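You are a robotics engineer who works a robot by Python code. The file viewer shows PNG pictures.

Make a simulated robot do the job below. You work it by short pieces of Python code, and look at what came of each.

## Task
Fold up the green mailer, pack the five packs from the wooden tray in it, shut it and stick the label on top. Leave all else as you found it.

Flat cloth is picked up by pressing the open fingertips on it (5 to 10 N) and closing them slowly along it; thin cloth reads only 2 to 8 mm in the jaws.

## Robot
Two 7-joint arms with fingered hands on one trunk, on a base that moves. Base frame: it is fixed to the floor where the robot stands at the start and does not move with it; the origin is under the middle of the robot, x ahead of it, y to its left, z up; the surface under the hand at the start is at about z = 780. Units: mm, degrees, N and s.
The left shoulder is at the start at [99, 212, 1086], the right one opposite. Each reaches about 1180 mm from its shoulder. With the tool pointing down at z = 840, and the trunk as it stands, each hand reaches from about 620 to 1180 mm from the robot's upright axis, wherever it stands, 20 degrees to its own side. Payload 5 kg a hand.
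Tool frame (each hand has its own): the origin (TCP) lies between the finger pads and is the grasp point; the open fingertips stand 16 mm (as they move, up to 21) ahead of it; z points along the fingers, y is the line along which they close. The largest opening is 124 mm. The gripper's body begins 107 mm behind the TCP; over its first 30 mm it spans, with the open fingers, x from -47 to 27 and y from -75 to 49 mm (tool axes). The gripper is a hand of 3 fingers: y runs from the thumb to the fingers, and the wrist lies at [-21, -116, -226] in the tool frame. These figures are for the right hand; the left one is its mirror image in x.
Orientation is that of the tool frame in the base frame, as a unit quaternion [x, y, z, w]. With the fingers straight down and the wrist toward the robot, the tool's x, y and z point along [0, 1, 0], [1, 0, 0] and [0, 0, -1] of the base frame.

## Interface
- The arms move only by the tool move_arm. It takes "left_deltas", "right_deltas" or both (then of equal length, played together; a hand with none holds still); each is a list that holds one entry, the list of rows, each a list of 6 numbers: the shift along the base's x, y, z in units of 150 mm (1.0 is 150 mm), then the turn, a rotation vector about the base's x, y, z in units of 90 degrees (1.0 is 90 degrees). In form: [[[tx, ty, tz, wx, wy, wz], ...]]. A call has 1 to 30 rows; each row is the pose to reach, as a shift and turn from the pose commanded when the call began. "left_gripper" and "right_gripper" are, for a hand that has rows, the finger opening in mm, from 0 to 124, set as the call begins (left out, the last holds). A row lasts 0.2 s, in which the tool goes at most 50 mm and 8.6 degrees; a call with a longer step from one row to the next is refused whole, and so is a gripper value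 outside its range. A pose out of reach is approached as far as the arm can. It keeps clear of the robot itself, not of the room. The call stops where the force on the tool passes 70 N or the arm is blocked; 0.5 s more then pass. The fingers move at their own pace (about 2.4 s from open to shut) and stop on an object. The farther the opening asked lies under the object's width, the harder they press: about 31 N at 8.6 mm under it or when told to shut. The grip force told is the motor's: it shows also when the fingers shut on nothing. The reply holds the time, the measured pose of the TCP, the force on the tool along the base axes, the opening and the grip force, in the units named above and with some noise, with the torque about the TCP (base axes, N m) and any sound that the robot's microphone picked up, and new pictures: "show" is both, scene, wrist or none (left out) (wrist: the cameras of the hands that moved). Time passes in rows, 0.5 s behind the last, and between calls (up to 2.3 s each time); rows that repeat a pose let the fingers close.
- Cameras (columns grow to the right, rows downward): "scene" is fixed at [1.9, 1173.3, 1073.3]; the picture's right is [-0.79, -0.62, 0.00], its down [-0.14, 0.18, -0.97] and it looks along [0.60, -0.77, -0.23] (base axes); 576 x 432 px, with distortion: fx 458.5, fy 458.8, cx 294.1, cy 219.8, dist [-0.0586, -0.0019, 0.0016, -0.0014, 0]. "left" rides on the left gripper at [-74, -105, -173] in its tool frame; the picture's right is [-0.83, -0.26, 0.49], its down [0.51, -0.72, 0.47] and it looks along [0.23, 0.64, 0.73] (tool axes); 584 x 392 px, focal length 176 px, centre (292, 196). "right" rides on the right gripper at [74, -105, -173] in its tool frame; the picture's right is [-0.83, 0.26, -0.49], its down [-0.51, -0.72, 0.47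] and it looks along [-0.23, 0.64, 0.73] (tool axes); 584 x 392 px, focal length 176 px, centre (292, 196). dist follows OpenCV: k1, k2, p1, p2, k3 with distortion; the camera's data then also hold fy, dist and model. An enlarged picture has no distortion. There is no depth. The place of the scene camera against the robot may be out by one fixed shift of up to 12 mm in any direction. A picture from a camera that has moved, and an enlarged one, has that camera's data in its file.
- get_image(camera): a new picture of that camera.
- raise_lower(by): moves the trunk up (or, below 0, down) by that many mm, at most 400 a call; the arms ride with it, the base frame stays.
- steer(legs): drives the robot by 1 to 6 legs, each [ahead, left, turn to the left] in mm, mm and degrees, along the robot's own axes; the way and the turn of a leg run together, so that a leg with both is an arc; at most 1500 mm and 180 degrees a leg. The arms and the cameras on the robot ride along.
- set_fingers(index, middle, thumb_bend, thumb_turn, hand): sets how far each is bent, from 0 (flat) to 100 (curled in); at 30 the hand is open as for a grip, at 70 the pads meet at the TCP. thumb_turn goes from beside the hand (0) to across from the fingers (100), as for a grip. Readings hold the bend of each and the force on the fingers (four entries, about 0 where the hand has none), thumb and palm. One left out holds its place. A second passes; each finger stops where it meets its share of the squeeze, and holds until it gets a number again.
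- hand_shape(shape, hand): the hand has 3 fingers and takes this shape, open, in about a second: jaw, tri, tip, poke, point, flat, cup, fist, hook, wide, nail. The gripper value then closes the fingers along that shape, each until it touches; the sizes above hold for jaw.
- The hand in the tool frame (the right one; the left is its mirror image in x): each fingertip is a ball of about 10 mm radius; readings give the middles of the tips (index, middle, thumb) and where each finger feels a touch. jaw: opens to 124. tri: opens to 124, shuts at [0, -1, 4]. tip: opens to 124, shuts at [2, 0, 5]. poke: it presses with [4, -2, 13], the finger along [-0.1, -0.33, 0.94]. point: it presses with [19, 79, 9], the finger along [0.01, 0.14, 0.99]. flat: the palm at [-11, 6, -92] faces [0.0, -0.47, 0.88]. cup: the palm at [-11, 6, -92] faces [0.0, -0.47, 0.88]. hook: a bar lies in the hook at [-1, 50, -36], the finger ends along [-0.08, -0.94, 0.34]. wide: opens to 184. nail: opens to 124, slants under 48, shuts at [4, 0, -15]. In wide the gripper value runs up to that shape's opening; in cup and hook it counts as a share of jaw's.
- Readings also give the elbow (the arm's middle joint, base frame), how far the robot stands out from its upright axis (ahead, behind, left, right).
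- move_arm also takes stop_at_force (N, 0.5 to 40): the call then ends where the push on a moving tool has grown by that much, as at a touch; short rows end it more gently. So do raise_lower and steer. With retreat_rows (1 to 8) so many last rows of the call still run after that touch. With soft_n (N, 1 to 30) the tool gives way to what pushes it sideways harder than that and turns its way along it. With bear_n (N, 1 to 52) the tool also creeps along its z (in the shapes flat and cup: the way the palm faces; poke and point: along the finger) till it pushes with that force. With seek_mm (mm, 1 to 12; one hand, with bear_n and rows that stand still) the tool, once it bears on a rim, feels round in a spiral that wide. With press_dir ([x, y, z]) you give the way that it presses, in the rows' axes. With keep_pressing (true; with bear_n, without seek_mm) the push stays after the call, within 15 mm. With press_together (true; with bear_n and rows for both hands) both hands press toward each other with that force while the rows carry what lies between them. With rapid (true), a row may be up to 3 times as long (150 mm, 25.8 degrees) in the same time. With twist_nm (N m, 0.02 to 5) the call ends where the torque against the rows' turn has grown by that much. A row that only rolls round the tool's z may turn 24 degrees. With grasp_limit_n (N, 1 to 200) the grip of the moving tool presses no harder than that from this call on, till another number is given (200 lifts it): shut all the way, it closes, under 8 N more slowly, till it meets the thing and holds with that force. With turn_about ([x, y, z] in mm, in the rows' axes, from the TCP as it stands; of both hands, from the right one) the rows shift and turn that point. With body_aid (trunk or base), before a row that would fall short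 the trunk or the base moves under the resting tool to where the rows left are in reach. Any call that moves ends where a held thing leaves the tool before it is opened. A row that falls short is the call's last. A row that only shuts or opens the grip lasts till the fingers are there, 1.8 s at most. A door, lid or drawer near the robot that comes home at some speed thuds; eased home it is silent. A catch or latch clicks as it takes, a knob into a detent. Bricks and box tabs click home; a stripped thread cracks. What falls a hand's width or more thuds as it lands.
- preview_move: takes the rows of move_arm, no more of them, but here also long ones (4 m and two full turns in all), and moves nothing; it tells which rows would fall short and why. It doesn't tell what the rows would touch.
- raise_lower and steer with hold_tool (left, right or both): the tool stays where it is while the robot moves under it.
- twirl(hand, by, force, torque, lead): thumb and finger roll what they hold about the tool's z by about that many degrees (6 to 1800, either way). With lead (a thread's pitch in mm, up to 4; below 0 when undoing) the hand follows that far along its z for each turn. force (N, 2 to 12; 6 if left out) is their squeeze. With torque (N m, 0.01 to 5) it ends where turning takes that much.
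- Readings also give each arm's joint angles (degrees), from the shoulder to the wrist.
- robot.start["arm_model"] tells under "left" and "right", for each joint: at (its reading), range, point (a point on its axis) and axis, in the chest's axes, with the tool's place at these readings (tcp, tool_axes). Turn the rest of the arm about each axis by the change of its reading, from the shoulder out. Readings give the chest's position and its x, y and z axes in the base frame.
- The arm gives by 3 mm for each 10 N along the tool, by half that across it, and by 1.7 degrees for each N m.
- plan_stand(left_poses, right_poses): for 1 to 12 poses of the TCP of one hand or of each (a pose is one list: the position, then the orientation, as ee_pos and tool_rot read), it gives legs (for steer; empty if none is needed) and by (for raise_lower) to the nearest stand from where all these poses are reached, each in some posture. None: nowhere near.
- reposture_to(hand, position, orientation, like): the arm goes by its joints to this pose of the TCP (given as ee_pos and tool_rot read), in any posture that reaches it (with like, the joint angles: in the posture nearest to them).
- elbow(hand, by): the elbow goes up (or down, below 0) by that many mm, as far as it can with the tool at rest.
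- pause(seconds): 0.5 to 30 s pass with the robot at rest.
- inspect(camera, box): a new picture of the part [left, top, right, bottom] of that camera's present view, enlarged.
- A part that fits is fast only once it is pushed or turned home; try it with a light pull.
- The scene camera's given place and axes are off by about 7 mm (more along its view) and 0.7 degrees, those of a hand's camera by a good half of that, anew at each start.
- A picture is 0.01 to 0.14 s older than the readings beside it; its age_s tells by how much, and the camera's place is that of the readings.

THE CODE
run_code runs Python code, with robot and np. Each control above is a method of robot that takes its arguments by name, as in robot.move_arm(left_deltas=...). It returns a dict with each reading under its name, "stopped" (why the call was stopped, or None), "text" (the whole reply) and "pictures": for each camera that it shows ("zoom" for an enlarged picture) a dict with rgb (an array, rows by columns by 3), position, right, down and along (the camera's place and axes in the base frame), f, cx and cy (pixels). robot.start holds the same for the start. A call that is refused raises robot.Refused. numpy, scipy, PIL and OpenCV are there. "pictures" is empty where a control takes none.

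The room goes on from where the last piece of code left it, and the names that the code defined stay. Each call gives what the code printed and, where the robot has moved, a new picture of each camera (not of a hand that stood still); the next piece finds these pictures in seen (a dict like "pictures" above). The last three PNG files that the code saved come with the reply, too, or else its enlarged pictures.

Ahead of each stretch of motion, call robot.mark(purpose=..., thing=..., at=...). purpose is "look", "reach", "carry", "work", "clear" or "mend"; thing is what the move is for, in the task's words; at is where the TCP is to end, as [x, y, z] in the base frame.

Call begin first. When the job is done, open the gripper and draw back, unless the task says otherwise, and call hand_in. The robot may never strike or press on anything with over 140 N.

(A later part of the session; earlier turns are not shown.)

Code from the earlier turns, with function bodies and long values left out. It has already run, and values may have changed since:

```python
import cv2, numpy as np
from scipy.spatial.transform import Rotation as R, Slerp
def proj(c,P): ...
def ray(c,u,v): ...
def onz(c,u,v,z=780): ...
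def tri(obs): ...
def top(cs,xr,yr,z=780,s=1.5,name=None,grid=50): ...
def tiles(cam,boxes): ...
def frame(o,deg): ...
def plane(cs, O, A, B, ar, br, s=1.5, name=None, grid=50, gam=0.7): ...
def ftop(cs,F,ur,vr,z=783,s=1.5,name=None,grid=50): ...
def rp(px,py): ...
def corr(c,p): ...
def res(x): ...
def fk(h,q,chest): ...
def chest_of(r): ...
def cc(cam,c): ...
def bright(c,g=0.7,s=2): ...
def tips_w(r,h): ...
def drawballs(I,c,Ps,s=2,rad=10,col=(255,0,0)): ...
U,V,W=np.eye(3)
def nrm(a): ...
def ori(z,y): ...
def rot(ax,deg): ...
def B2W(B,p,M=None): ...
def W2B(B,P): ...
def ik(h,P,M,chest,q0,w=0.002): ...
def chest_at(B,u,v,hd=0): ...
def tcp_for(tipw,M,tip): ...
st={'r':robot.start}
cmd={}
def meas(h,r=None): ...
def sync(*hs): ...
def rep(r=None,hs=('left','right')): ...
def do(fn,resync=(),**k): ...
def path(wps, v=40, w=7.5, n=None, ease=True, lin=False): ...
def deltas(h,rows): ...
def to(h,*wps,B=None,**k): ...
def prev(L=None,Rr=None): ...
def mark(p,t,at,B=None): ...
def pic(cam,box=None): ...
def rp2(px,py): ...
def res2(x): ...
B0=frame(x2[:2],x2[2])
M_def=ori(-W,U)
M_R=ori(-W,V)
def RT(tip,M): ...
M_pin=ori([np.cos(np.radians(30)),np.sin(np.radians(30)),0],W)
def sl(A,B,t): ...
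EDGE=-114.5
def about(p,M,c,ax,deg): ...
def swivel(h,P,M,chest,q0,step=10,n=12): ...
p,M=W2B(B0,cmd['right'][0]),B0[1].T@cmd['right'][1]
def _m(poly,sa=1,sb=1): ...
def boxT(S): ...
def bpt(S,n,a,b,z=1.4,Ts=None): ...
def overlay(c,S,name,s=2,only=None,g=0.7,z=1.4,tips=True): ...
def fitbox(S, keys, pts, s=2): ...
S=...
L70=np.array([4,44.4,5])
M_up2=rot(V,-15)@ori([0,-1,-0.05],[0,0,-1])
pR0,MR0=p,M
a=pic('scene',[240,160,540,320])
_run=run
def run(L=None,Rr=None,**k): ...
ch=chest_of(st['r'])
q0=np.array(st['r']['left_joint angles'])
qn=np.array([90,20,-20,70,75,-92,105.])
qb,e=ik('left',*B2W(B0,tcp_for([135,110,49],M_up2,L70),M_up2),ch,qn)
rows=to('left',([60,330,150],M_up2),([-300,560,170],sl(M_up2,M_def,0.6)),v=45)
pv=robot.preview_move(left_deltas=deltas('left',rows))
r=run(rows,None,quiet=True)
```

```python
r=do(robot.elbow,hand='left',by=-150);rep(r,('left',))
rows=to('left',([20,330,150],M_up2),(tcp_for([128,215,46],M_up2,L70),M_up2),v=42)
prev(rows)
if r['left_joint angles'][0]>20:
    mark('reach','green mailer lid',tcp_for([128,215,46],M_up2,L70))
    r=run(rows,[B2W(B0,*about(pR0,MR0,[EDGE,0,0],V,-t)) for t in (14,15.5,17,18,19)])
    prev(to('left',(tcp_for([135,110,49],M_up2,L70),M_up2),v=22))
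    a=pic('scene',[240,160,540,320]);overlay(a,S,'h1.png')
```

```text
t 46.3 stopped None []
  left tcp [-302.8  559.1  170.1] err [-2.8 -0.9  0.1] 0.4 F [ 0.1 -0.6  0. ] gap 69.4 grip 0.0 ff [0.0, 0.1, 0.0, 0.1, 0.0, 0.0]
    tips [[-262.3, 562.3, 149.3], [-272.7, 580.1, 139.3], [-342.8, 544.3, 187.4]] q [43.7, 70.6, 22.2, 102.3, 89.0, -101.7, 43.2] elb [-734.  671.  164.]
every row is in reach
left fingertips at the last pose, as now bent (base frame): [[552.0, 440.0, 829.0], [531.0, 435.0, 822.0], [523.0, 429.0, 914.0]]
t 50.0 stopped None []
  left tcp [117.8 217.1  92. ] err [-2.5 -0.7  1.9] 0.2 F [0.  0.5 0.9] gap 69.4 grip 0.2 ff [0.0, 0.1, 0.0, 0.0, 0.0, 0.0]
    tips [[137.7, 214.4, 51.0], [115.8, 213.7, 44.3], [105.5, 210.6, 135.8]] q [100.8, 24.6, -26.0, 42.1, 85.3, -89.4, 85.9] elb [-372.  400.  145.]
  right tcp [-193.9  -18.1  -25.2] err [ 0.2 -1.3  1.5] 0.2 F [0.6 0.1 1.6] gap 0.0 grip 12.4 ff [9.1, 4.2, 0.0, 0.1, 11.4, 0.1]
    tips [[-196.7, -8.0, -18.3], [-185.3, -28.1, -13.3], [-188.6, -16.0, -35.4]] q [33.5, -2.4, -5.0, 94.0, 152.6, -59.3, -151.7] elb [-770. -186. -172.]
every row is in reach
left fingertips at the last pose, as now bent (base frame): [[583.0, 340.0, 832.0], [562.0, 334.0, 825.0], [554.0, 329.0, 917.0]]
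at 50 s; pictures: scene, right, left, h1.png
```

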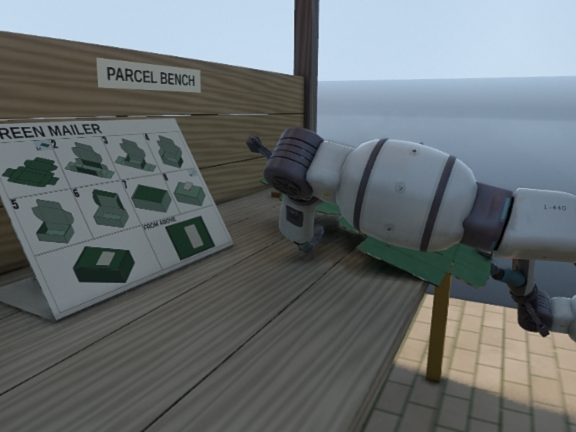

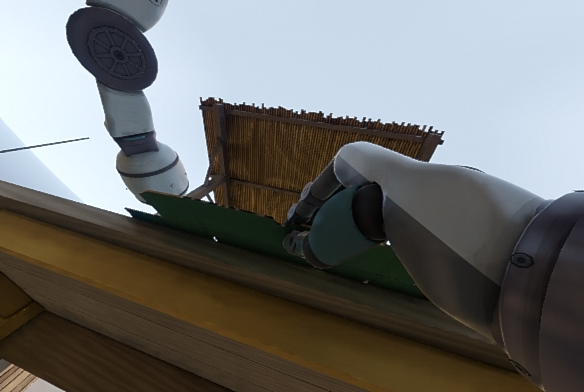

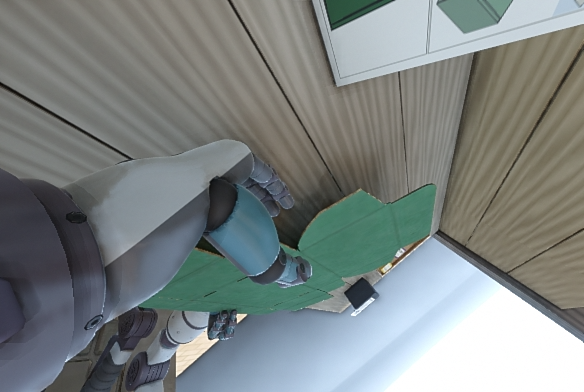

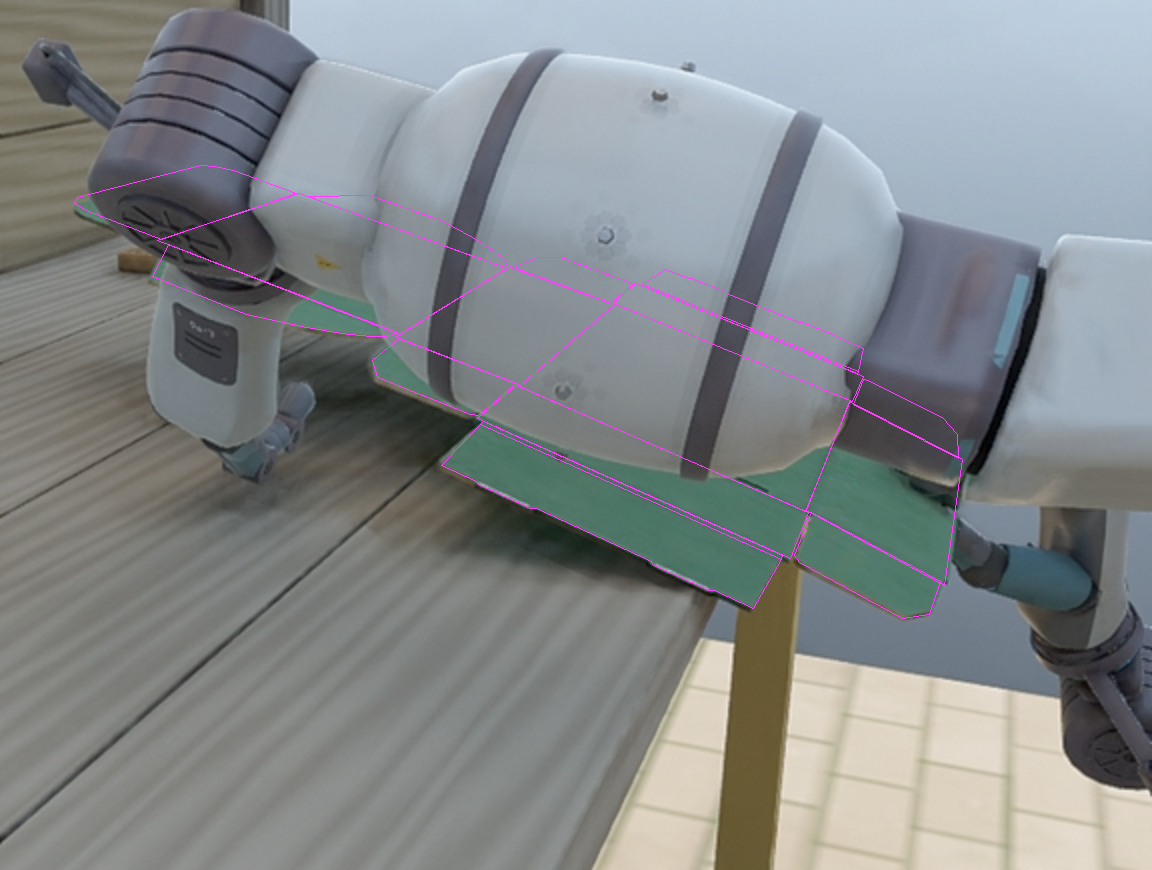

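```python
mark('reach','green mailer lid',tcp_for([135,110,49],M_up2,L70))
r=run(to('left',(tcp_for([135,110,49],M_up2,L70),M_up2),v=24),None,quiet=True);rep(r,('left',))
if not r['stopped']:
    mark('work','green mailer',about(pR0,MR0,[EDGE,0,0],V,-13)[0])
    r=run(None,[B2W(B0,*about(pR0,MR0,[EDGE,0,0],V,-t)) for t in (17.5,15,13)])
    print([l for l in r['text'].split('\n') if 'touch' in l])
M_H=rot(V,-25)@M_R
wr=[([-240,-62,-10],M_pin),([-262,-80,35],sl(M_pin,M_H,0.3)),([-170,-65,95],sl(M_pin,M_H,0.75)),([-68,-45,62],M_H)]
rows=to('right',*wr);prev(None,rows)
for p,M in rows: print(W2B(B0,p),W2B(B0,p+M@[0,-40,4]),W2B(B0,p+M@[0,40,4]),W2B(B0,p+M@[0,-60,-70]),W2B(B0,p+M@[-21,-116,-226]))
```

```text
t 51.5 stopped None []
  left tcp [124.2 113.8  93.4] err [-3.1  1.1  0.3] 0.4 F [ 0.4 -0.4  0.3] gap 69.4 grip 0.0 ff [0.0, 0.0, 0.1, 0.0, 0.0, 0.0]
    tips [[144.1, 111.4, 52.4], [122.2, 110.6, 45.6], [111.8, 107.1, 137.2]] q [99.4, 20.0, -28.6, 48.3, 83.5, -84.5, 93.6] elb [-365.  361.  131.]
t 52.5 stopped None []
  left tcp [124.4 114.   92.9] err [-2.9  1.2 -0.2] 0.5 F [ 0.6  0.7 -0.6] gap 69.5 grip 0.2 ff [0.5, 0.1, 0.0, 0.0, 0.1, 0.0]
    tips [[144.3, 111.5, 51.9], [122.4, 110.6, 45.2], [112.2, 107.4, 136.7]] q [99.4, 20.0, -28.6, 48.2, 83.6, -84.5, 93.5] elb [-365.  361.  131.]
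  right tcp [-197.5  -18.1  -18.6] err [-1.1 -1.3 -0.4] 0.3 F [ 0.2 -0.6  0.5] gap 0.0 grip 12.6 ff [8.7, 3.7, 0.1, 0.0, 12.3, 0.1]
    tips [[-199.6, -8.0, -11.5], [-187.7, -28.1, -7.6], [-193.3, -16.1, -29.3]] q [31.4, -0.9, -6.5, 99.6, 151.9, -50.3, -148.2] elb [-791. -199. -174.]
['left_touch: [[-15.7, 36.3, -62.1], -, -]', 'right_touch: [[8.8, 0.1, 5.5], [-15.4, 1.2, 5.0], [1.0, -2.3, 3.5]]']
every row is in reach
right fingertips at the last pose, as now bent (base frame): [[405.0, 144.0, 834.0], [426.0, 150.0, 845.0], [416.0, 128.0, 840.0]]
[-209.7  -30.8  -16.8] [-199.6  -28.8  -55.7] [-213.1  -28.9   23.2] [-259.2  -66.1  -86.2] [-372.  -162.8 -162.5]
[-234.5  -56.7  -12.3] [-229.2  -54.7  -52.1] [-233.   -54.8   27.9] [-292.2  -91.8  -75.1] [-413.8 -188.2 -137. ]
[-245.9  -67.    -5.1] [-243.3  -67.9  -45.2] [-241.6  -62.    34.6] [-307.  -107.6  -60.9] [-430.5 -210.3 -106.9]
[-253.7  -73.5    6. ] [-252.5  -78.9  -33.8] [-248.3  -63.8   44.6] [-315.1 -122.4  -42.4] [-436.  -233.9  -71.5]
[-259.2  -77.8   19. ] [-259.2  -87.8  -20. ] [-252.8  -63.5   56. ] [-320.3 -134.1  -21.1] [-437.7 -252.4  -32.5]
[-261.8  -79.9   31.6] [-262.8  -94.3   -5.9] [-254.7  -61.2   66.4] [-322.  -142.5    0.6] [-435.2 -265.2    7.5]
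[-260.   -79.7   43.2] [-261.7  -98.4    7.6] [-252.4  -56.8   75.4] [-318.7 -147.5   22. ] [-426.8 -272.4   47.2]
[-251.   -78.3   56.4] [-253.1 -101.    23.3] [-243.2  -51.6   85.4] [-307.8 -150.1   45.3] [-410.  -274.8   88.9]
[-236.2  -76.    69.8] [-238.6 -102.5   39.7] [-228.5  -45.8   95.2] [-290.5 -150.5   69.3] [-386.3 -272.7  130.8]
[-217.4  -72.9   81.8] [-219.8 -102.8   55. ] [-209.9  -39.8  103.3] [-268.8 -148.8   91.9] [-357.6 -266.3  170.7]
[-196.1  -69.5   90.7] [-198.3 -102.3   67.6] [-189.3  -33.8  107.9] [-244.2 -145.4  111.4] [-325.7 -255.9  206.6]
[-174.2  -65.7   94.9] [-175.9 -101.1   75.8] [-168.1  -28.1  107.6] [-218.6 -140.3  126.1] [-292.4 -241.8  236.4]
[-150.2  -61.4   92.6] [-151.2  -98.7   77.8] [-145.1  -22.3  100.7] [-190.6 -133.3  133.8] [-256.6 -223.7  257.8]
[-119.8  -55.4   83.7] [-119.9  -94.3   73.4] [-116.   -15.5   87.1] [-155.9 -123.4  134.5] [-214.1 -201.   270.5]
[-85.3 -48.5  69.9] [-84.3 -88.3  64.1] [-82.9  -8.4  68.5] [-117.1 -111.4  129.4] [-167.6 -174.7  275.5]
[-68. -45.  62.] [-66.3 -85.   58.4] [-66.3  -5.   58.4] [ -97.6 -105.   125.4] [-144.5 -161.   275.7]
at 52 s; pictures: scene, right, left
```

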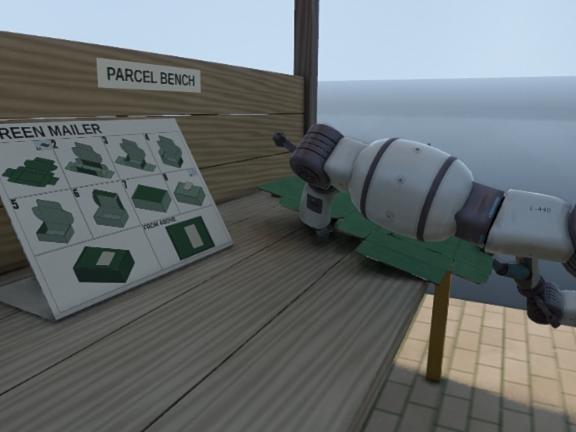

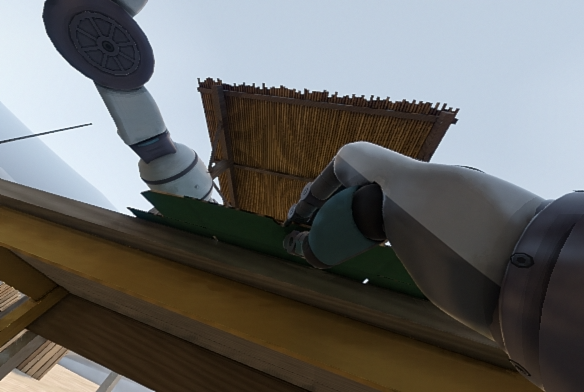

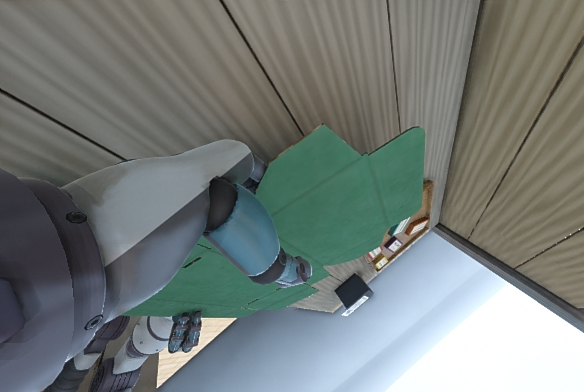

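```python
M_H=rot(U,3)@rot(V,-25)@M_R
mark('clear','green mailer front wall',[-52,-45,55])
r=run(None,[cmd['right']]*2,rg=60,quiet=True)
mark('reach','green mailer floor',[-52,-45,55])
wr=[([-240,-62,-10],M_pin),([-262,-80,35],sl(M_pin,M_H,0.3)),([-170,-65,95],sl(M_pin,M_H,0.75)),([-52,-45,55],M_H)]
r=run(None,to('right',*wr))
a=pic('right');overlay(a,dict(S,tilt=12,bw=0,fw=0),'h1.png')
```

```text
t 59.9 stopped None []
  left tcp [126.  113.1  92.6] err [-1.3  0.3 -0.5] 0.4 F [ 0.5 -1.2 -0.4] gap 70.4 grip 0.1 ff [0.6, 0.1, 0.0, 0.0, 0.0, 0.0]
    tips [[144.4, 109.7, 51.9], [123.9, 109.7, 44.9], [113.7, 106.5, 136.4]] q [99.4, 20.0, -28.6, 48.2, 83.6, -84.5, 93.6] elb [-365.  361.  131.]
  right tcp [-51.4 -46.   56.3] err [ 0.6 -1.   1.3] 0.2 F [-0.6  0.4  0.4] gap 60.0 grip 0.1 ff [0.0, 0.0, 0.0, 0.1, 0.0, 0.1]
    tips [[-57.6, -5.5, 49.7], [-36.3, -6.0, 61.4], [-50.8, -86.4, 51.3]] q [153.0, 33.0, -134.4, 97.5, 142.6, -17.1, -74.4] elb [-403. -448.  470.]
at 60 s; pictures: scene, right, h1.png
```

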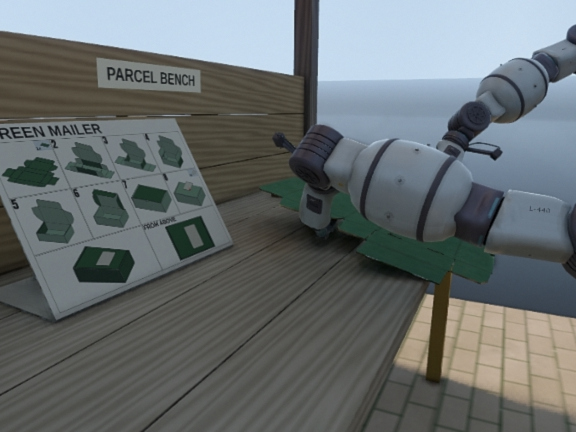

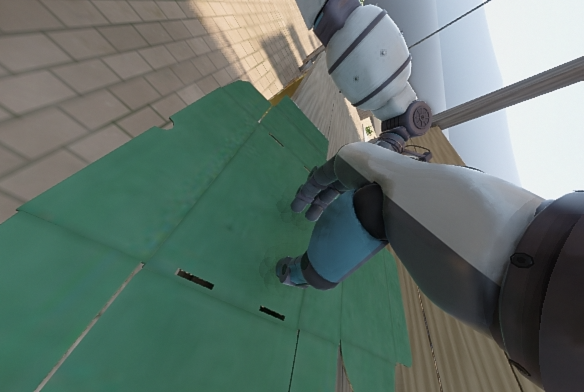

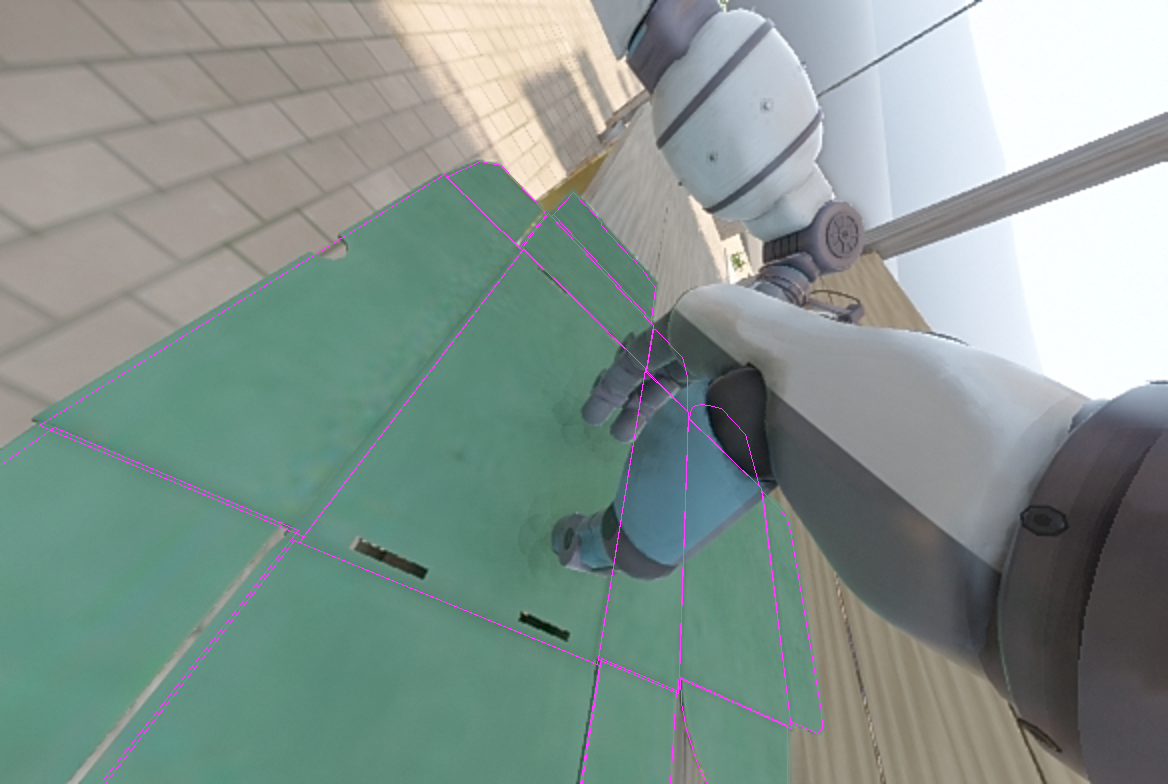

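```python
mark('work','green mailer floor',[-50,-45,18])
r=run(None,to('right',([-50,-45,36],M_H),([-50,-45,19],M_H),v=6,lin=True),quiet=True);rep(r)
r=run(None,[cmd['right']]*4,bear_n=26,press_dir=[0,0,-1],keep_pressing=True,quiet=True);rep(r)
print([l for l in r['text'].split('\n') if 'touch' in l or 'push' in l])
a=pic('right');overlay(a,dict(S,tilt=0,bw=27,fw=0),'h1.png')
```

```text
t 62.0 stopped None []
  left tcp [124.2 113.5  91.8] err [-3.1  0.7 -1.3] 0.6 F [ 0.2 -0.7 -3.9] gap 71.7 grip 0.0 ff [1.1, 2.5, 0.0, 0.1, 0.0, 0.0]
    tips [[145.1, 111.4, 50.8], [121.1, 111.1, 41.8], [111.8, 106.8, 135.6]] q [99.4, 20.0, -28.6, 48.4, 83.6, -84.5, 93.7] elb [-364.  362.  127.]
  right tcp [-50.6 -45.4  25.7] err [-0.6 -0.4  6.7] 0.5 F [-1.1 -1.  12.2] gap 60.6 grip 0.0 ff [3.9, 0.0, 0.0, 0.0, 8.8, 0.0]
    tips [[-56.0, -4.8, 18.9], [-35.4, -5.6, 30.8], [-47.2, -86.3, 21.0]] q [146.1, 35.7, -127.5, 97.2, 124.6, -18.6, -61.7] elb [-398. -469.  423.]
t 63.3 stopped None []
  left tcp [124.1 113.5  92.9] err [-3.2  0.7 -0.2] 0.5 F [-0.6  0.5 -4.5] gap 70.2 grip 0.1 ff [0.1, 3.4, 0.1, 0.0, 0.1, 0.0]
    tips [[144.3, 110.4, 52.0], [121.5, 111.3, 46.0], [111.6, 106.8, 136.7]] q [99.4, 20.0, -28.6, 48.3, 83.5, -84.5, 93.6] elb [-364.  362.  127.]
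  right tcp [-49.1 -44.9  20.4] err [0. 0. 0.] 0.0 F [-0.4 -3.4 23.6] gap 60.2 grip 0.1 ff [11.8, 0.0, 0.0, 0.0, 11.5, 0.0]
    tips [[-54.6, -4.6, 14.5], [-34.0, -5.0, 25.8], [-45.6, -86.4, 15.5]] q [145.0, 36.0, -126.8, 96.9, 124.1, -18.5, -62.2] elb [-396. -474.  413.]
['left_touch: [-, [18.2, 37.3, 5.3], -]', 'right_touch: [[13.3, 41.9, 16.3], -, [3.0, -47.0, 16.5]]']
at 63 s; pictures: scene, right, h1.png
```

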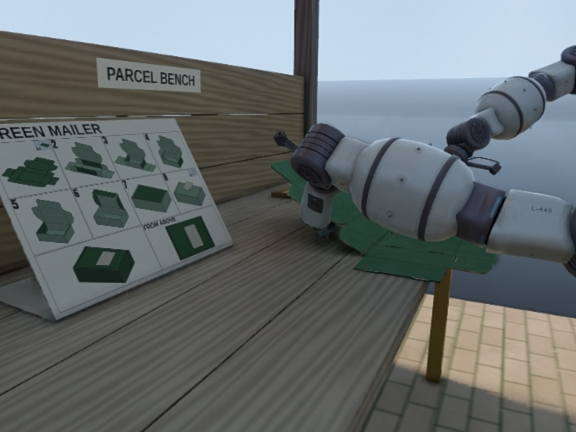

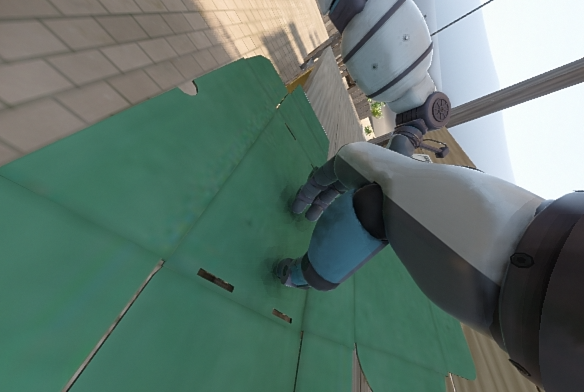

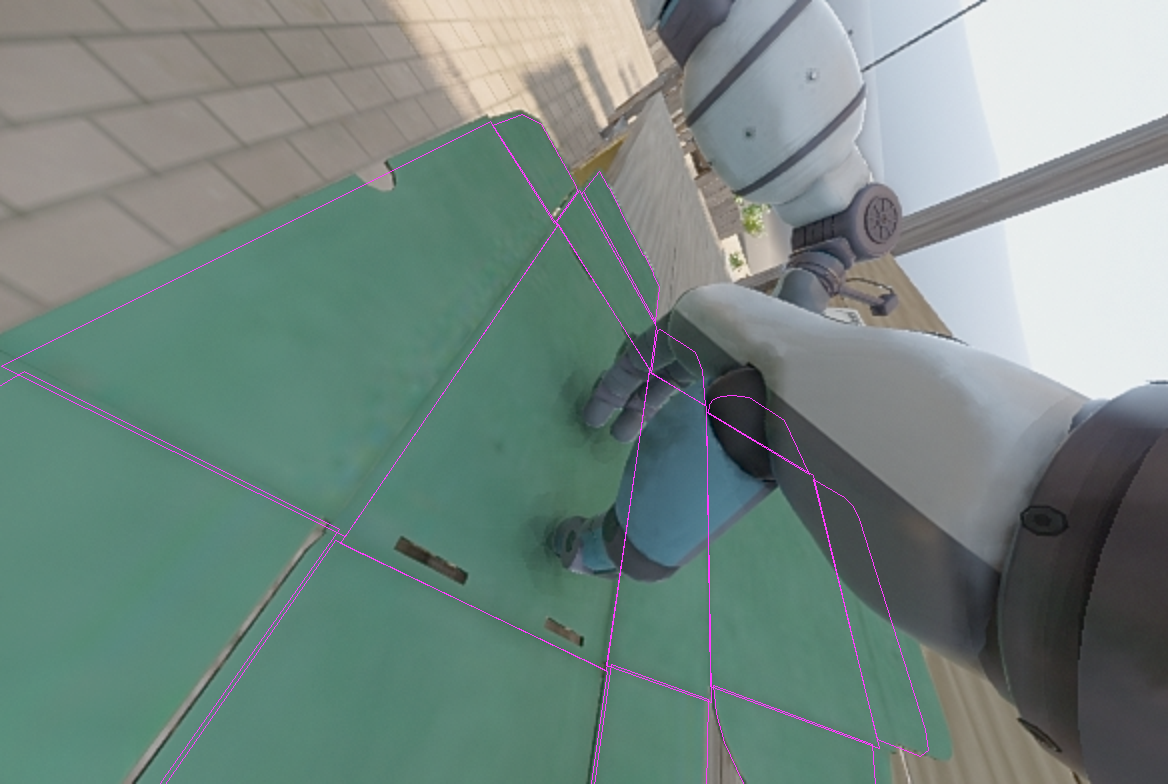

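```python
pH,MH=W2B(B0,cmd['right'][0]),M_H
mark('work','green mailer back wall',[-20,114,110])
piv=[-53,-45,3]
rows=[B2W(B0,*about(pH-[0,0,7],MH,piv,V,-t)) for t in (3,6,9,9)]
off=cmd['right'][0]-B2W(B0,pH-[0,0,7])
rows=[(p+off,M) for p,M in rows]
r=run(None,rows,bear_n=27,press_dir=[0,0,-1],keep_pressing=True,quiet=True);rep(r,('right',))
Lm=np.array([18,45.5,5])
CU=23.7
def lidpose(phi,r0=107.5):
    th=np.radians(phi)-np.arcsin(10.5/r0);t=np.clip((phi-30)/85,0,1)
    M=rot(V,-(15+72*t))@ori([0,-1,-0.05],[0,0,-1]);M=rot(U,9*t)@M if False else rot(U,-0)@M
    M=R.from_rotvec(np.radians(9*t)*U).as_matrix()@M
    return (tcp_for([CU+r0*np.cos(th)+2,110,1.4+r0*np.sin(th)],M,Lm),M)
print(lidpose(30)[0],W2B(B0,cmd['left'][0]),lidpose(115))
rows=[B2W(B0,*lidpose(f)) for f in np.r_[33,np.arange(39,112,6),114]]
prev(rows)
```

```text
t 64.7 stopped None []
  right tcp [-52.8 -45.4  20.4] err [0. 0. 0.] 0.0 F [ 0.5 -3.4 27. ] gap 60.2 grip 0.0 ff [13.3, 0.0, 0.0, 0.0, 13.3, 0.0]
    tips [[-57.6, -5.2, 13.8], [-39.0, -5.5, 28.1], [-48.9, -87.2, 15.7]] q [151.0, 33.4, -137.0, 102.0, 116.8, -4.2, -56.7] elb [-401. -456.  452.]
[129.2 112.7  94.6] [127.3 112.8  93.1] (array([-54.7, 109.5, 123.3]), array([[-0.1,  1. ,  0. ],
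       [ 0.2,  0.1, -1. ],
       [-1. , -0. , -0.2]]))
every row is in reach
left fingertips at the last pose, as now bent (base frame): [[435.0, 300.0, 909.0], [431.0, 304.0, 886.0], [347.0, 275.0, 906.0]]
at 65 s; pictures: scene, right
```

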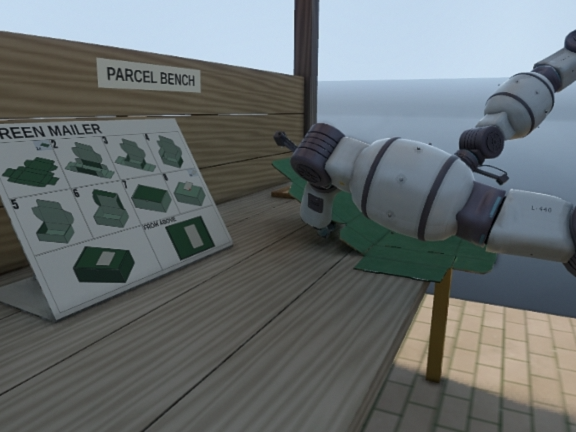

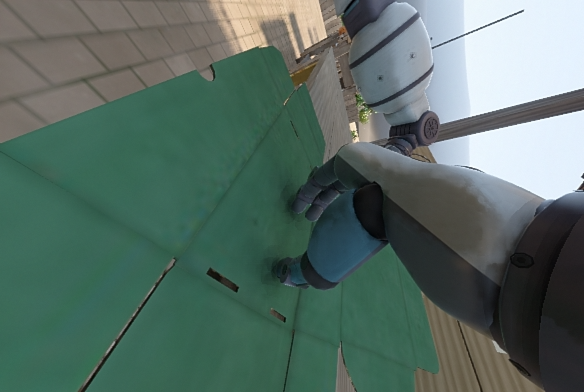

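```python
def touch(r=None): print([l for l in (r or st['r'])['text'].split('\n') if '_touch' in l])
r=run(rows[:8],None);touch()
if not r['stopped']:
    r=run(rows[8:],None);touch()
a=pic('scene',[280,60,540,300]);overlay(a,dict(S,tilt=0,bw=114,fw=0,du=-60),'h1.png')
```

```text
t 66.8 stopped None []
  left tcp [ 36.  109.5 145. ] err [-1.8  0.3  1.1] 0.6 F [ 2.2  0.6 -1.1] gap 69.7 grip 0.2 ff [0.0, 2.3, 0.0, 0.0, 0.0, 0.0]
    tips [[77.2, 108.1, 125.2], [61.7, 109.4, 106.4], [-0.9, 100.8, 171.1]] q [81.2, 29.8, -22.6, 86.4, 77.3, -64.0, 83.0] elb [-463.  435.   31.]
  right tcp [-52.4 -45.4  20.8] err [0.4 0.  0.4] 0.2 F [ 0.3 -4.6 26.6] gap 60.2 grip 0.0 ff [14.1, 0.1, 0.1, 0.0, 12.6, 0.1]
    tips [[-57.6, -4.8, 14.4], [-38.6, -5.4, 28.5], [-48.7, -86.7, 15.6]] q [150.7, 33.5, -136.7, 101.9, 116.7, -4.4, -56.9] elb [-397. -457.  451.]
['left_touch: [-, [19.0, 36.1, 4.1], -]', 'right_touch: [[14.2, 42.0, 15.8], -, [5.1, -45.4, 15.7]]']
t 68.7 stopped None []
  left tcp [-55.5 110.6 126.1] err [-2.9  1.2  1.5] 0.4 F [ 1.2 -0.6  2.6] gap 69.7 grip 0.0 ff [0.1, 1.7, 0.0, 0.0, 0.0, 0.0]
    tips [[-10.2, 106.8, 131.2], [-13.1, 110.5, 107.3], [-100.9, 103.6, 127.6]] q [64.1, 32.3, -15.7, 102.2, 79.9, -45.6, 53.4] elb [-564.  460.  -39.]
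  right tcp [-52.5 -45.6  20.8] err [ 0.3 -0.2  0.4] 0.2 F [ 1.2 -5.4 26. ] gap 60.0 grip 0.0 ff [14.5, 0.0, 0.1, 0.0, 11.4, 0.0]
    tips [[-57.7, -4.9, 14.4], [-38.8, -5.6, 28.6], [-48.8, -86.9, 15.6]] q [150.4, 33.7, -136.4, 101.8, 116.7, -4.6, -57.1] elb [-397. -456.  450.]
['left_touch: [-, [19.7, 36.4, 4.8], -]', 'right_touch: [[13.7, 42.0, 15.0], -, [5.0, -45.5, 16.6]]']
at 69 s; pictures: scene, left, h1.png
```

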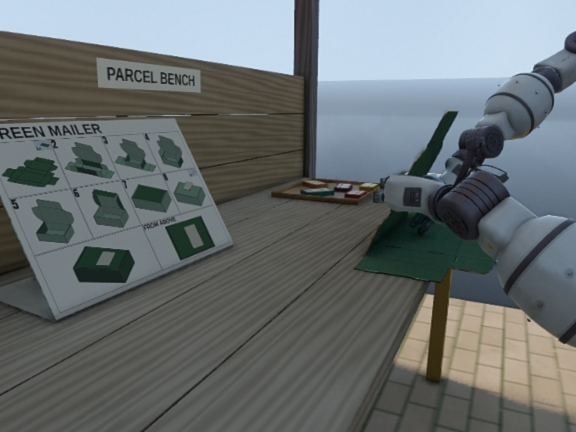

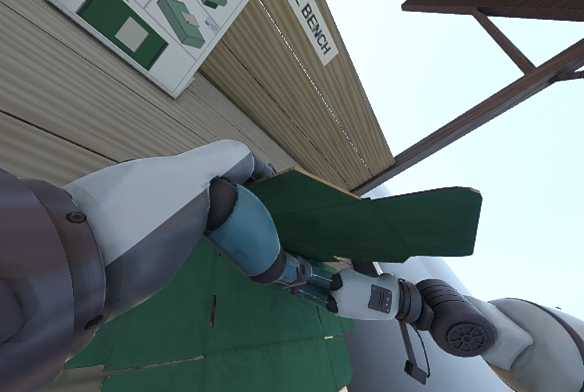

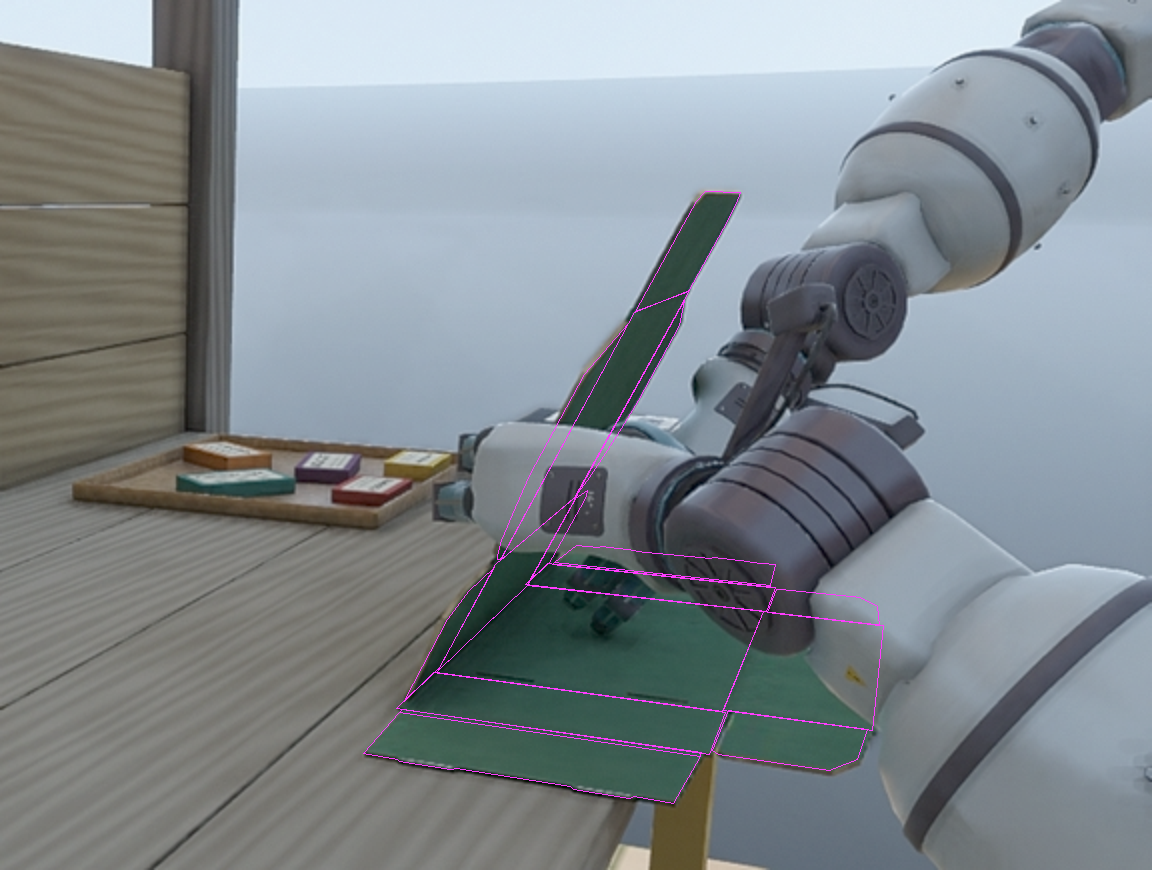

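```python
mark('clear','green mailer back wall',lidpose(82)[0])
Mend=lidpose(114)[1]
def lidback(phi):
    p,M=lidpose(phi);return (p+M@Lm-Mend@Lm,Mend)
r=run([B2W(B0,*lidback(f)) for f in (110,103,96,89,84,82)],None,quiet=True);rep(r,('left',));touch()
a=pic('scene',[280,60,540,300]);S.update(tilt=0,bw=90,fw=0,du=-60);overlay(a,S,'h1.png')
```

```text
t 71.0 stopped None []
  left tcp [  4.4 109.3 127. ] err [-2.2 -0.1 -0.1] 0.3 F [ 0.8 -1.1  0.1] gap 69.7 grip 0.0 ff [0.8, 0.1, 0.0, 0.1, 0.1, 0.1]
    tips [[49.0, 105.1, 132.3], [48.4, 109.7, 109.0], [-41.0, 102.3, 128.4]] q [70.6, 28.7, -17.2, 91.8, 82.6, -46.9, 47.3] elb [-519.  431.  -25.]
['left_touch: [[-15.1, 30.5, -76.6], -, -]', 'right_touch: [[13.9, 41.7, 15.7], -, [5.1, -45.5, 16.0]]']
at 71 s; pictures: scene, left, h1.png
```

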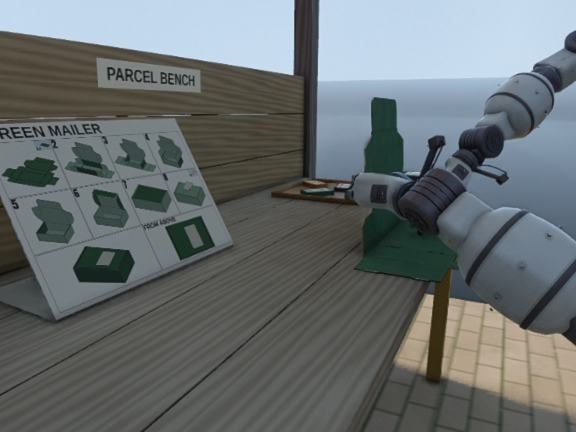

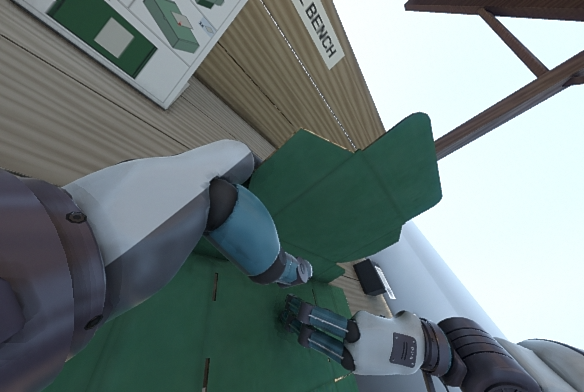

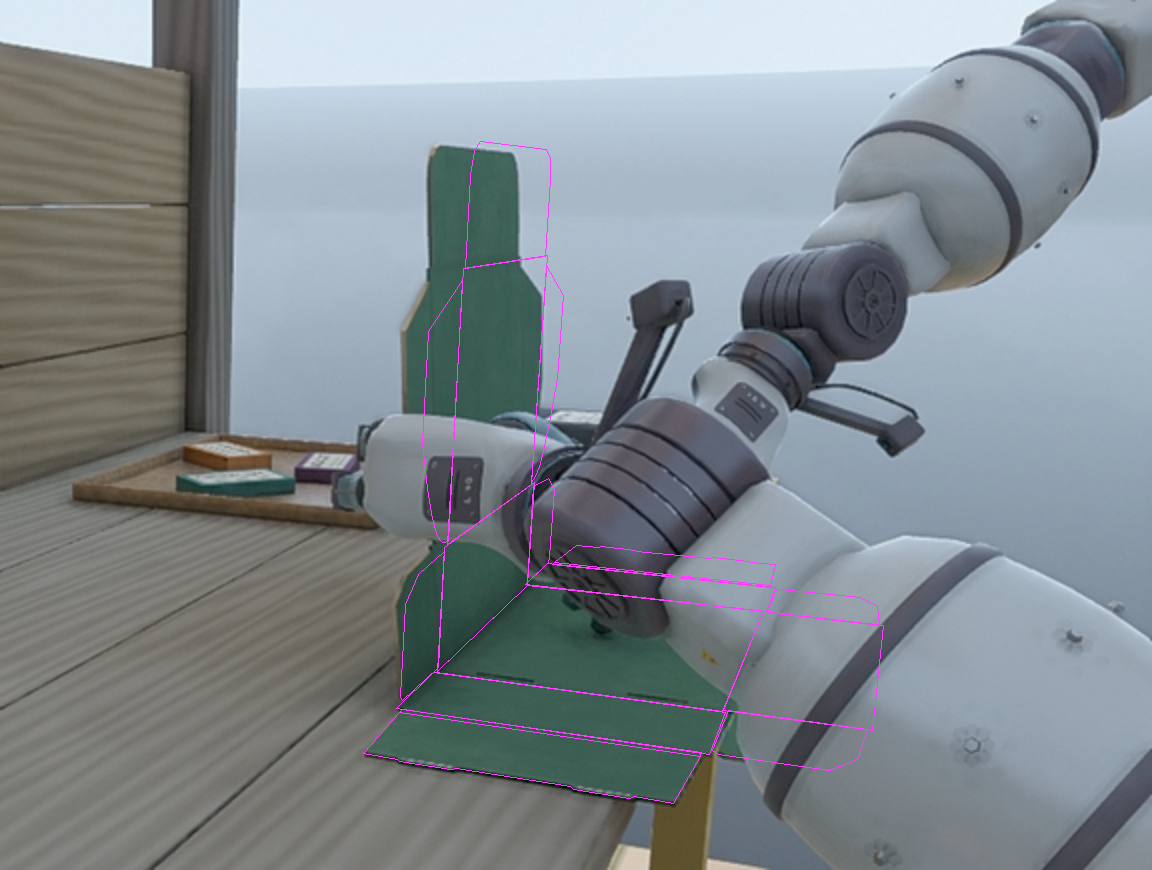

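```python
mark('clear','green mailer back wall',lidpose(52)[0])
r=run([B2W(B0,*( (1-t)*lidback(f)[0]+t*lidpose(f)[0], sl(Mend,lidpose(f)[1],t))) for f,t in ((78,0.15),(72,0.3),(66,0.45),(60,0.55),(54,0.62),(52,0.64))],None,quiet=True);rep(r,('left',));touch()
a=pic('scene',[260,60,520,300]);S.update(bw=60);overlay(a,S,'h1.png')
```

```text
t 72.7 stopped None []
  left tcp [ 74.8 110.8 117.8] err [-2.4  0.5  0.2] 0.5 F [ 0.9 -0.  -1.2] gap 70.7 grip 0.1 ff [0.5, 0.1, 0.0, 0.0, 0.1, 0.0]
    tips [[116.1, 109.3, 96.7], [101.6, 111.0, 78.6], [38.3, 102.6, 144.5]] q [84.4, 27.1, -24.5, 76.3, 79.8, -63.0, 76.4] elb [-440.  419.   42.]
['left_touch: [[-16.2, 33.2, -70.9], -, -]', 'right_touch: [[13.6, 41.4, 16.2], -, [5.4, -46.3, 15.8]]']
at 73 s; pictures: scene, left, h1.png
```

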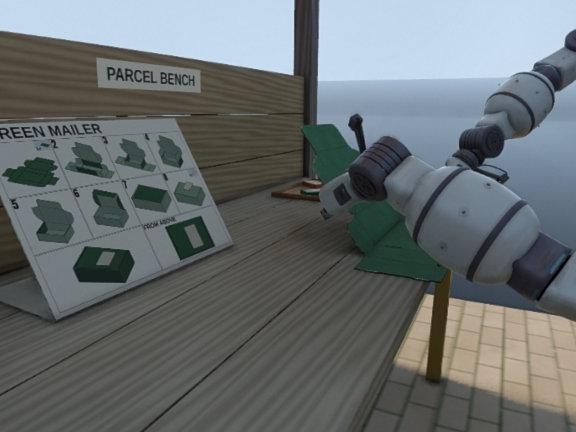

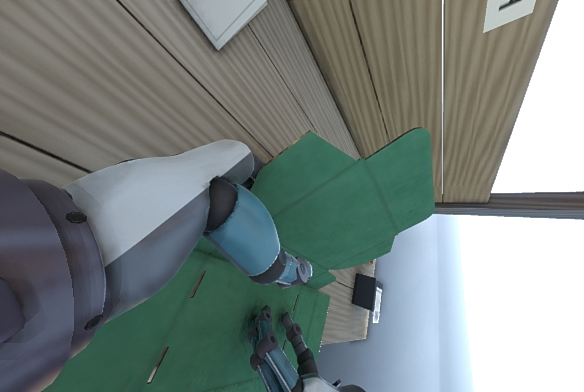

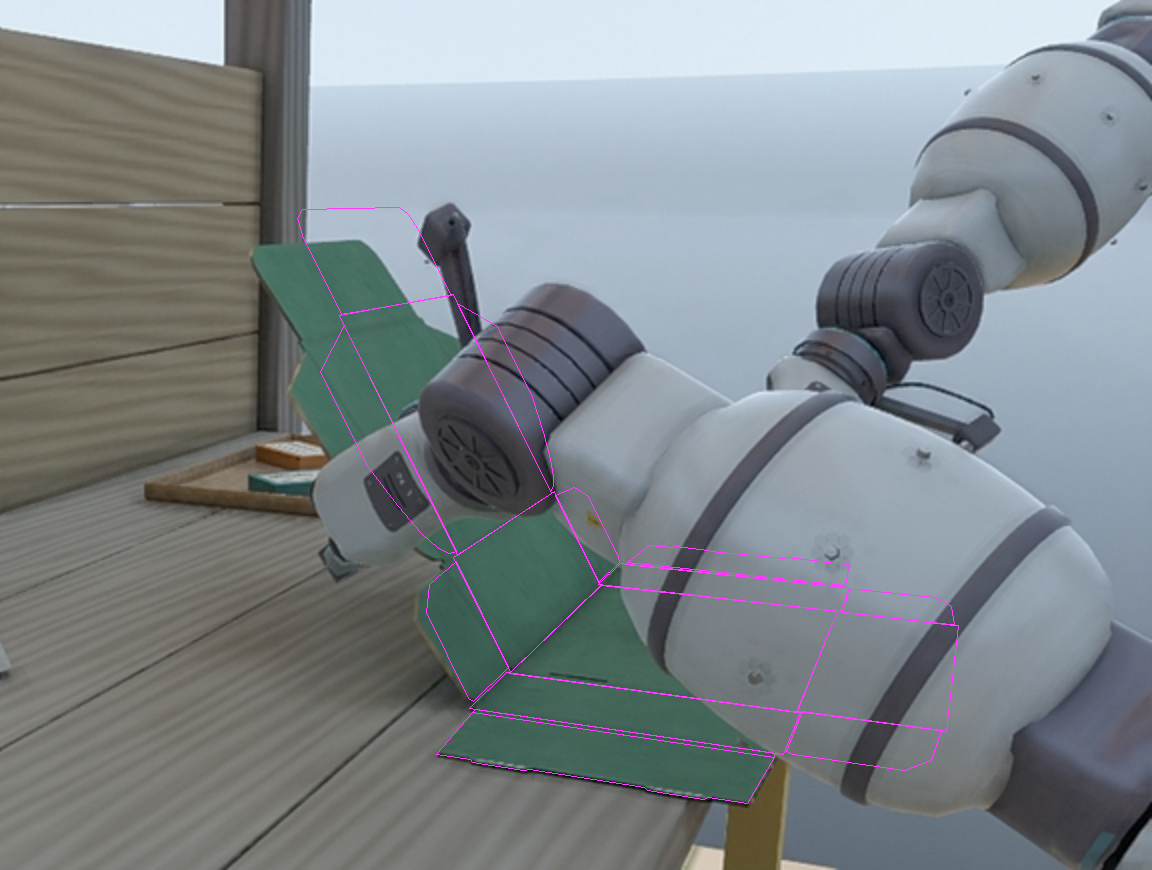

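```python
mark('work','green mailer back wall',lidpose(119)[0])
rows=[B2W(B0,*lidpose(f)) for f in (56,64,73,82,91,100,108,114)]+[B2W(B0,*lidback(119))]
r=run(rows,None,quiet=True);print(r['time_s'],r['left_finger forces'],r['left_force'])
for s_ in (1,3,6):
    r=do(robot.pause,seconds=s_);print(r['time_s'],r['left_finger forces'],np.array(r['left_force'])@B0[1],r['right_finger forces'])
touch()
```

```text
Traceback (most recent call last):
  File "code43", line 4, in <module>
    r=run(rows,None,quiet=True);print(r['time_s'],r['left_finger forces'],r['left_force'])
  File "code33", line 5, in run
    r=_run(L,Rr,**k)
  File "code12", line 50, in run
    r=robot.move_arm(**a);st['r']=r
Refused: row 1 steps farther than a row can; nothing moved
at 73 s; pictures: scene
```

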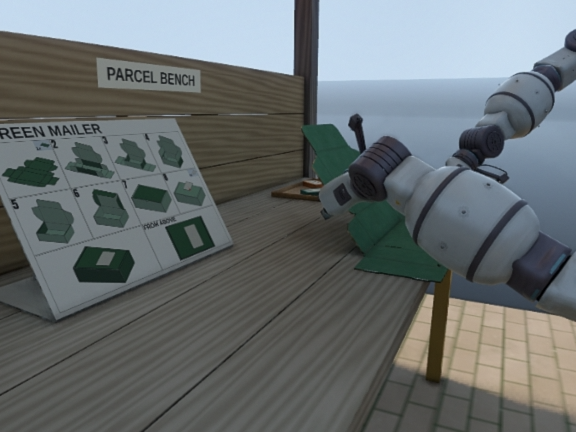

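```python
Mnow=B0[1].T@cmd['left'][1]
def lidM(phi,M):
    p,M0=lidpose(phi);return (p+M0@Lm-M@Lm,M)
fs=(56,64,73,82,91,100,108,114,119)
rows=[B2W(B0,*lidM(f,sl(Mnow,Mend,min(1,(f-52)/62)))) for f in fs]
r=run(rows,None,quiet=True);print(r['time_s'],r['left_finger forces'],r['left_force'])
for s_ in (1,3,6):
    r=do(robot.pause,seconds=s_);print(r['time_s'],r['left_finger forces'],np.array(r['left_force'])@B0[1],r['right_finger forces'])
touch()
```

```text
75.0 [0.1, 1.8, 0.0, 0.0, 0.1, 0.0] [1.0, 0.5, 1.5]
76.0 [0.0, 1.3, 0.0, 0.1, 0.1, 0.0] [ 2.1 -0.3  0.9] [11.5, 0.0, 0.0, 0.0, 15.3, 0.0]
79.0 [0.0, 1.3, 0.0, 0.0, 0.0, 0.1] [1.  0.3 0.4] [16.2, 0.1, 0.1, 0.0, 10.1, 0.0]
85.0 [0.0, 1.5, 0.0, 0.0, 0.0, 0.0] [ 2.  -0.5  0.6] [14.3, 0.0, 0.1, 0.0, 12.1, 0.0]
['left_touch: [-, [19.7, 37.0, 4.9], -]', 'right_touch: [[12.8, 41.4, 15.9], -, [4.2, -46.5, 16.2]]']
at 85 s; pictures: scene, left
```

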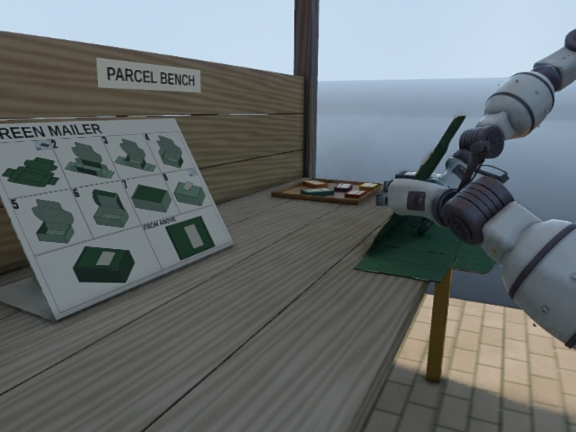

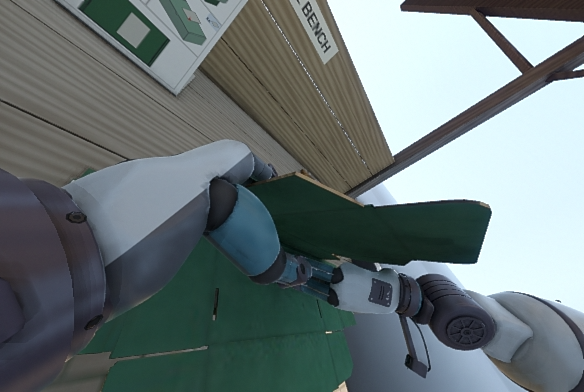

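```python
def ML(roll,pitch): return rot(U,pitch)@rot(V,-roll)@ori(-V,-W)
mark('work','green mailer back wall',[17.4,113,121])
r=run(to('left',([17.4,113,121],ML(93,12)),n=6)+[B2W(B0,[17.4,113,121],ML(93,12))]*3,None,lg=0,grasp_limit_n=12,quiet=True);rep(r);touch()
M_W=rot(U,8)@rot(V,-8)@M_R
pH=W2B(B0,cmd['right'][0]);MH=B0[1].T@cmd['right'][1]
rows=to('right',(pH+[-3,-8,18],MH),([-75,-170,55],sl(MH,M_W,0.6)),([-85,-262,36],M_W),([-85,-262,24],M_W),v=35);prev(None,rows)
a=pic('scene',[280,60,540,300]);S.update(bw=93);overlay(a,S,'h1.png')
```

```text
t 87.3 stopped None []
  left tcp [ 15.1 113.3 120.7] err [-2.3  0.3 -0.3] 0.5 F [ 0.7  0.3 -0.3] gap 47.2 grip 0.1 ff [0.4, 0.1, 0.0, 0.1, 0.0, 0.0]
    tips [[51.7, 106.3, 130.1], [61.6, 111.0, 107.0], [-10.0, 110.2, 118.9]] q [72.7, 27.7, -17.3, 86.4, 90.1, -48.7, 32.3] elb [-505.  421.  -19.]
  right tcp [-51.8 -43.7  20.3] err [ 1.   1.7 -0.1] 0.5 F [ 0.5 -3.5 27. ] gap 60.2 grip 0.0 ff [15.2, 0.0, 0.0, 0.0, 11.3, 0.0]
    tips [[-57.2, -4.1, 13.4], [-37.7, -3.9, 28.2], [-48.5, -84.8, 15.7]] q [150.5, 33.6, -136.7, 101.9, 116.7, -4.1, -56.8] elb [-399. -453.  452.]
['left_touch: [[-16.8, 28.1, -78.3], -, -]', 'right_touch: [[12.6, 41.9, 16.0], -, [3.8, -46.4, 15.8]]']
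every row is in reach
right fingertips at the last pose, as now bent (base frame): [[430.0, -38.0, 789.0], [453.0, -33.0, 793.0], [458.0, -115.0, 781.0]]
at 87 s; pictures: scene, left, h1.png
```

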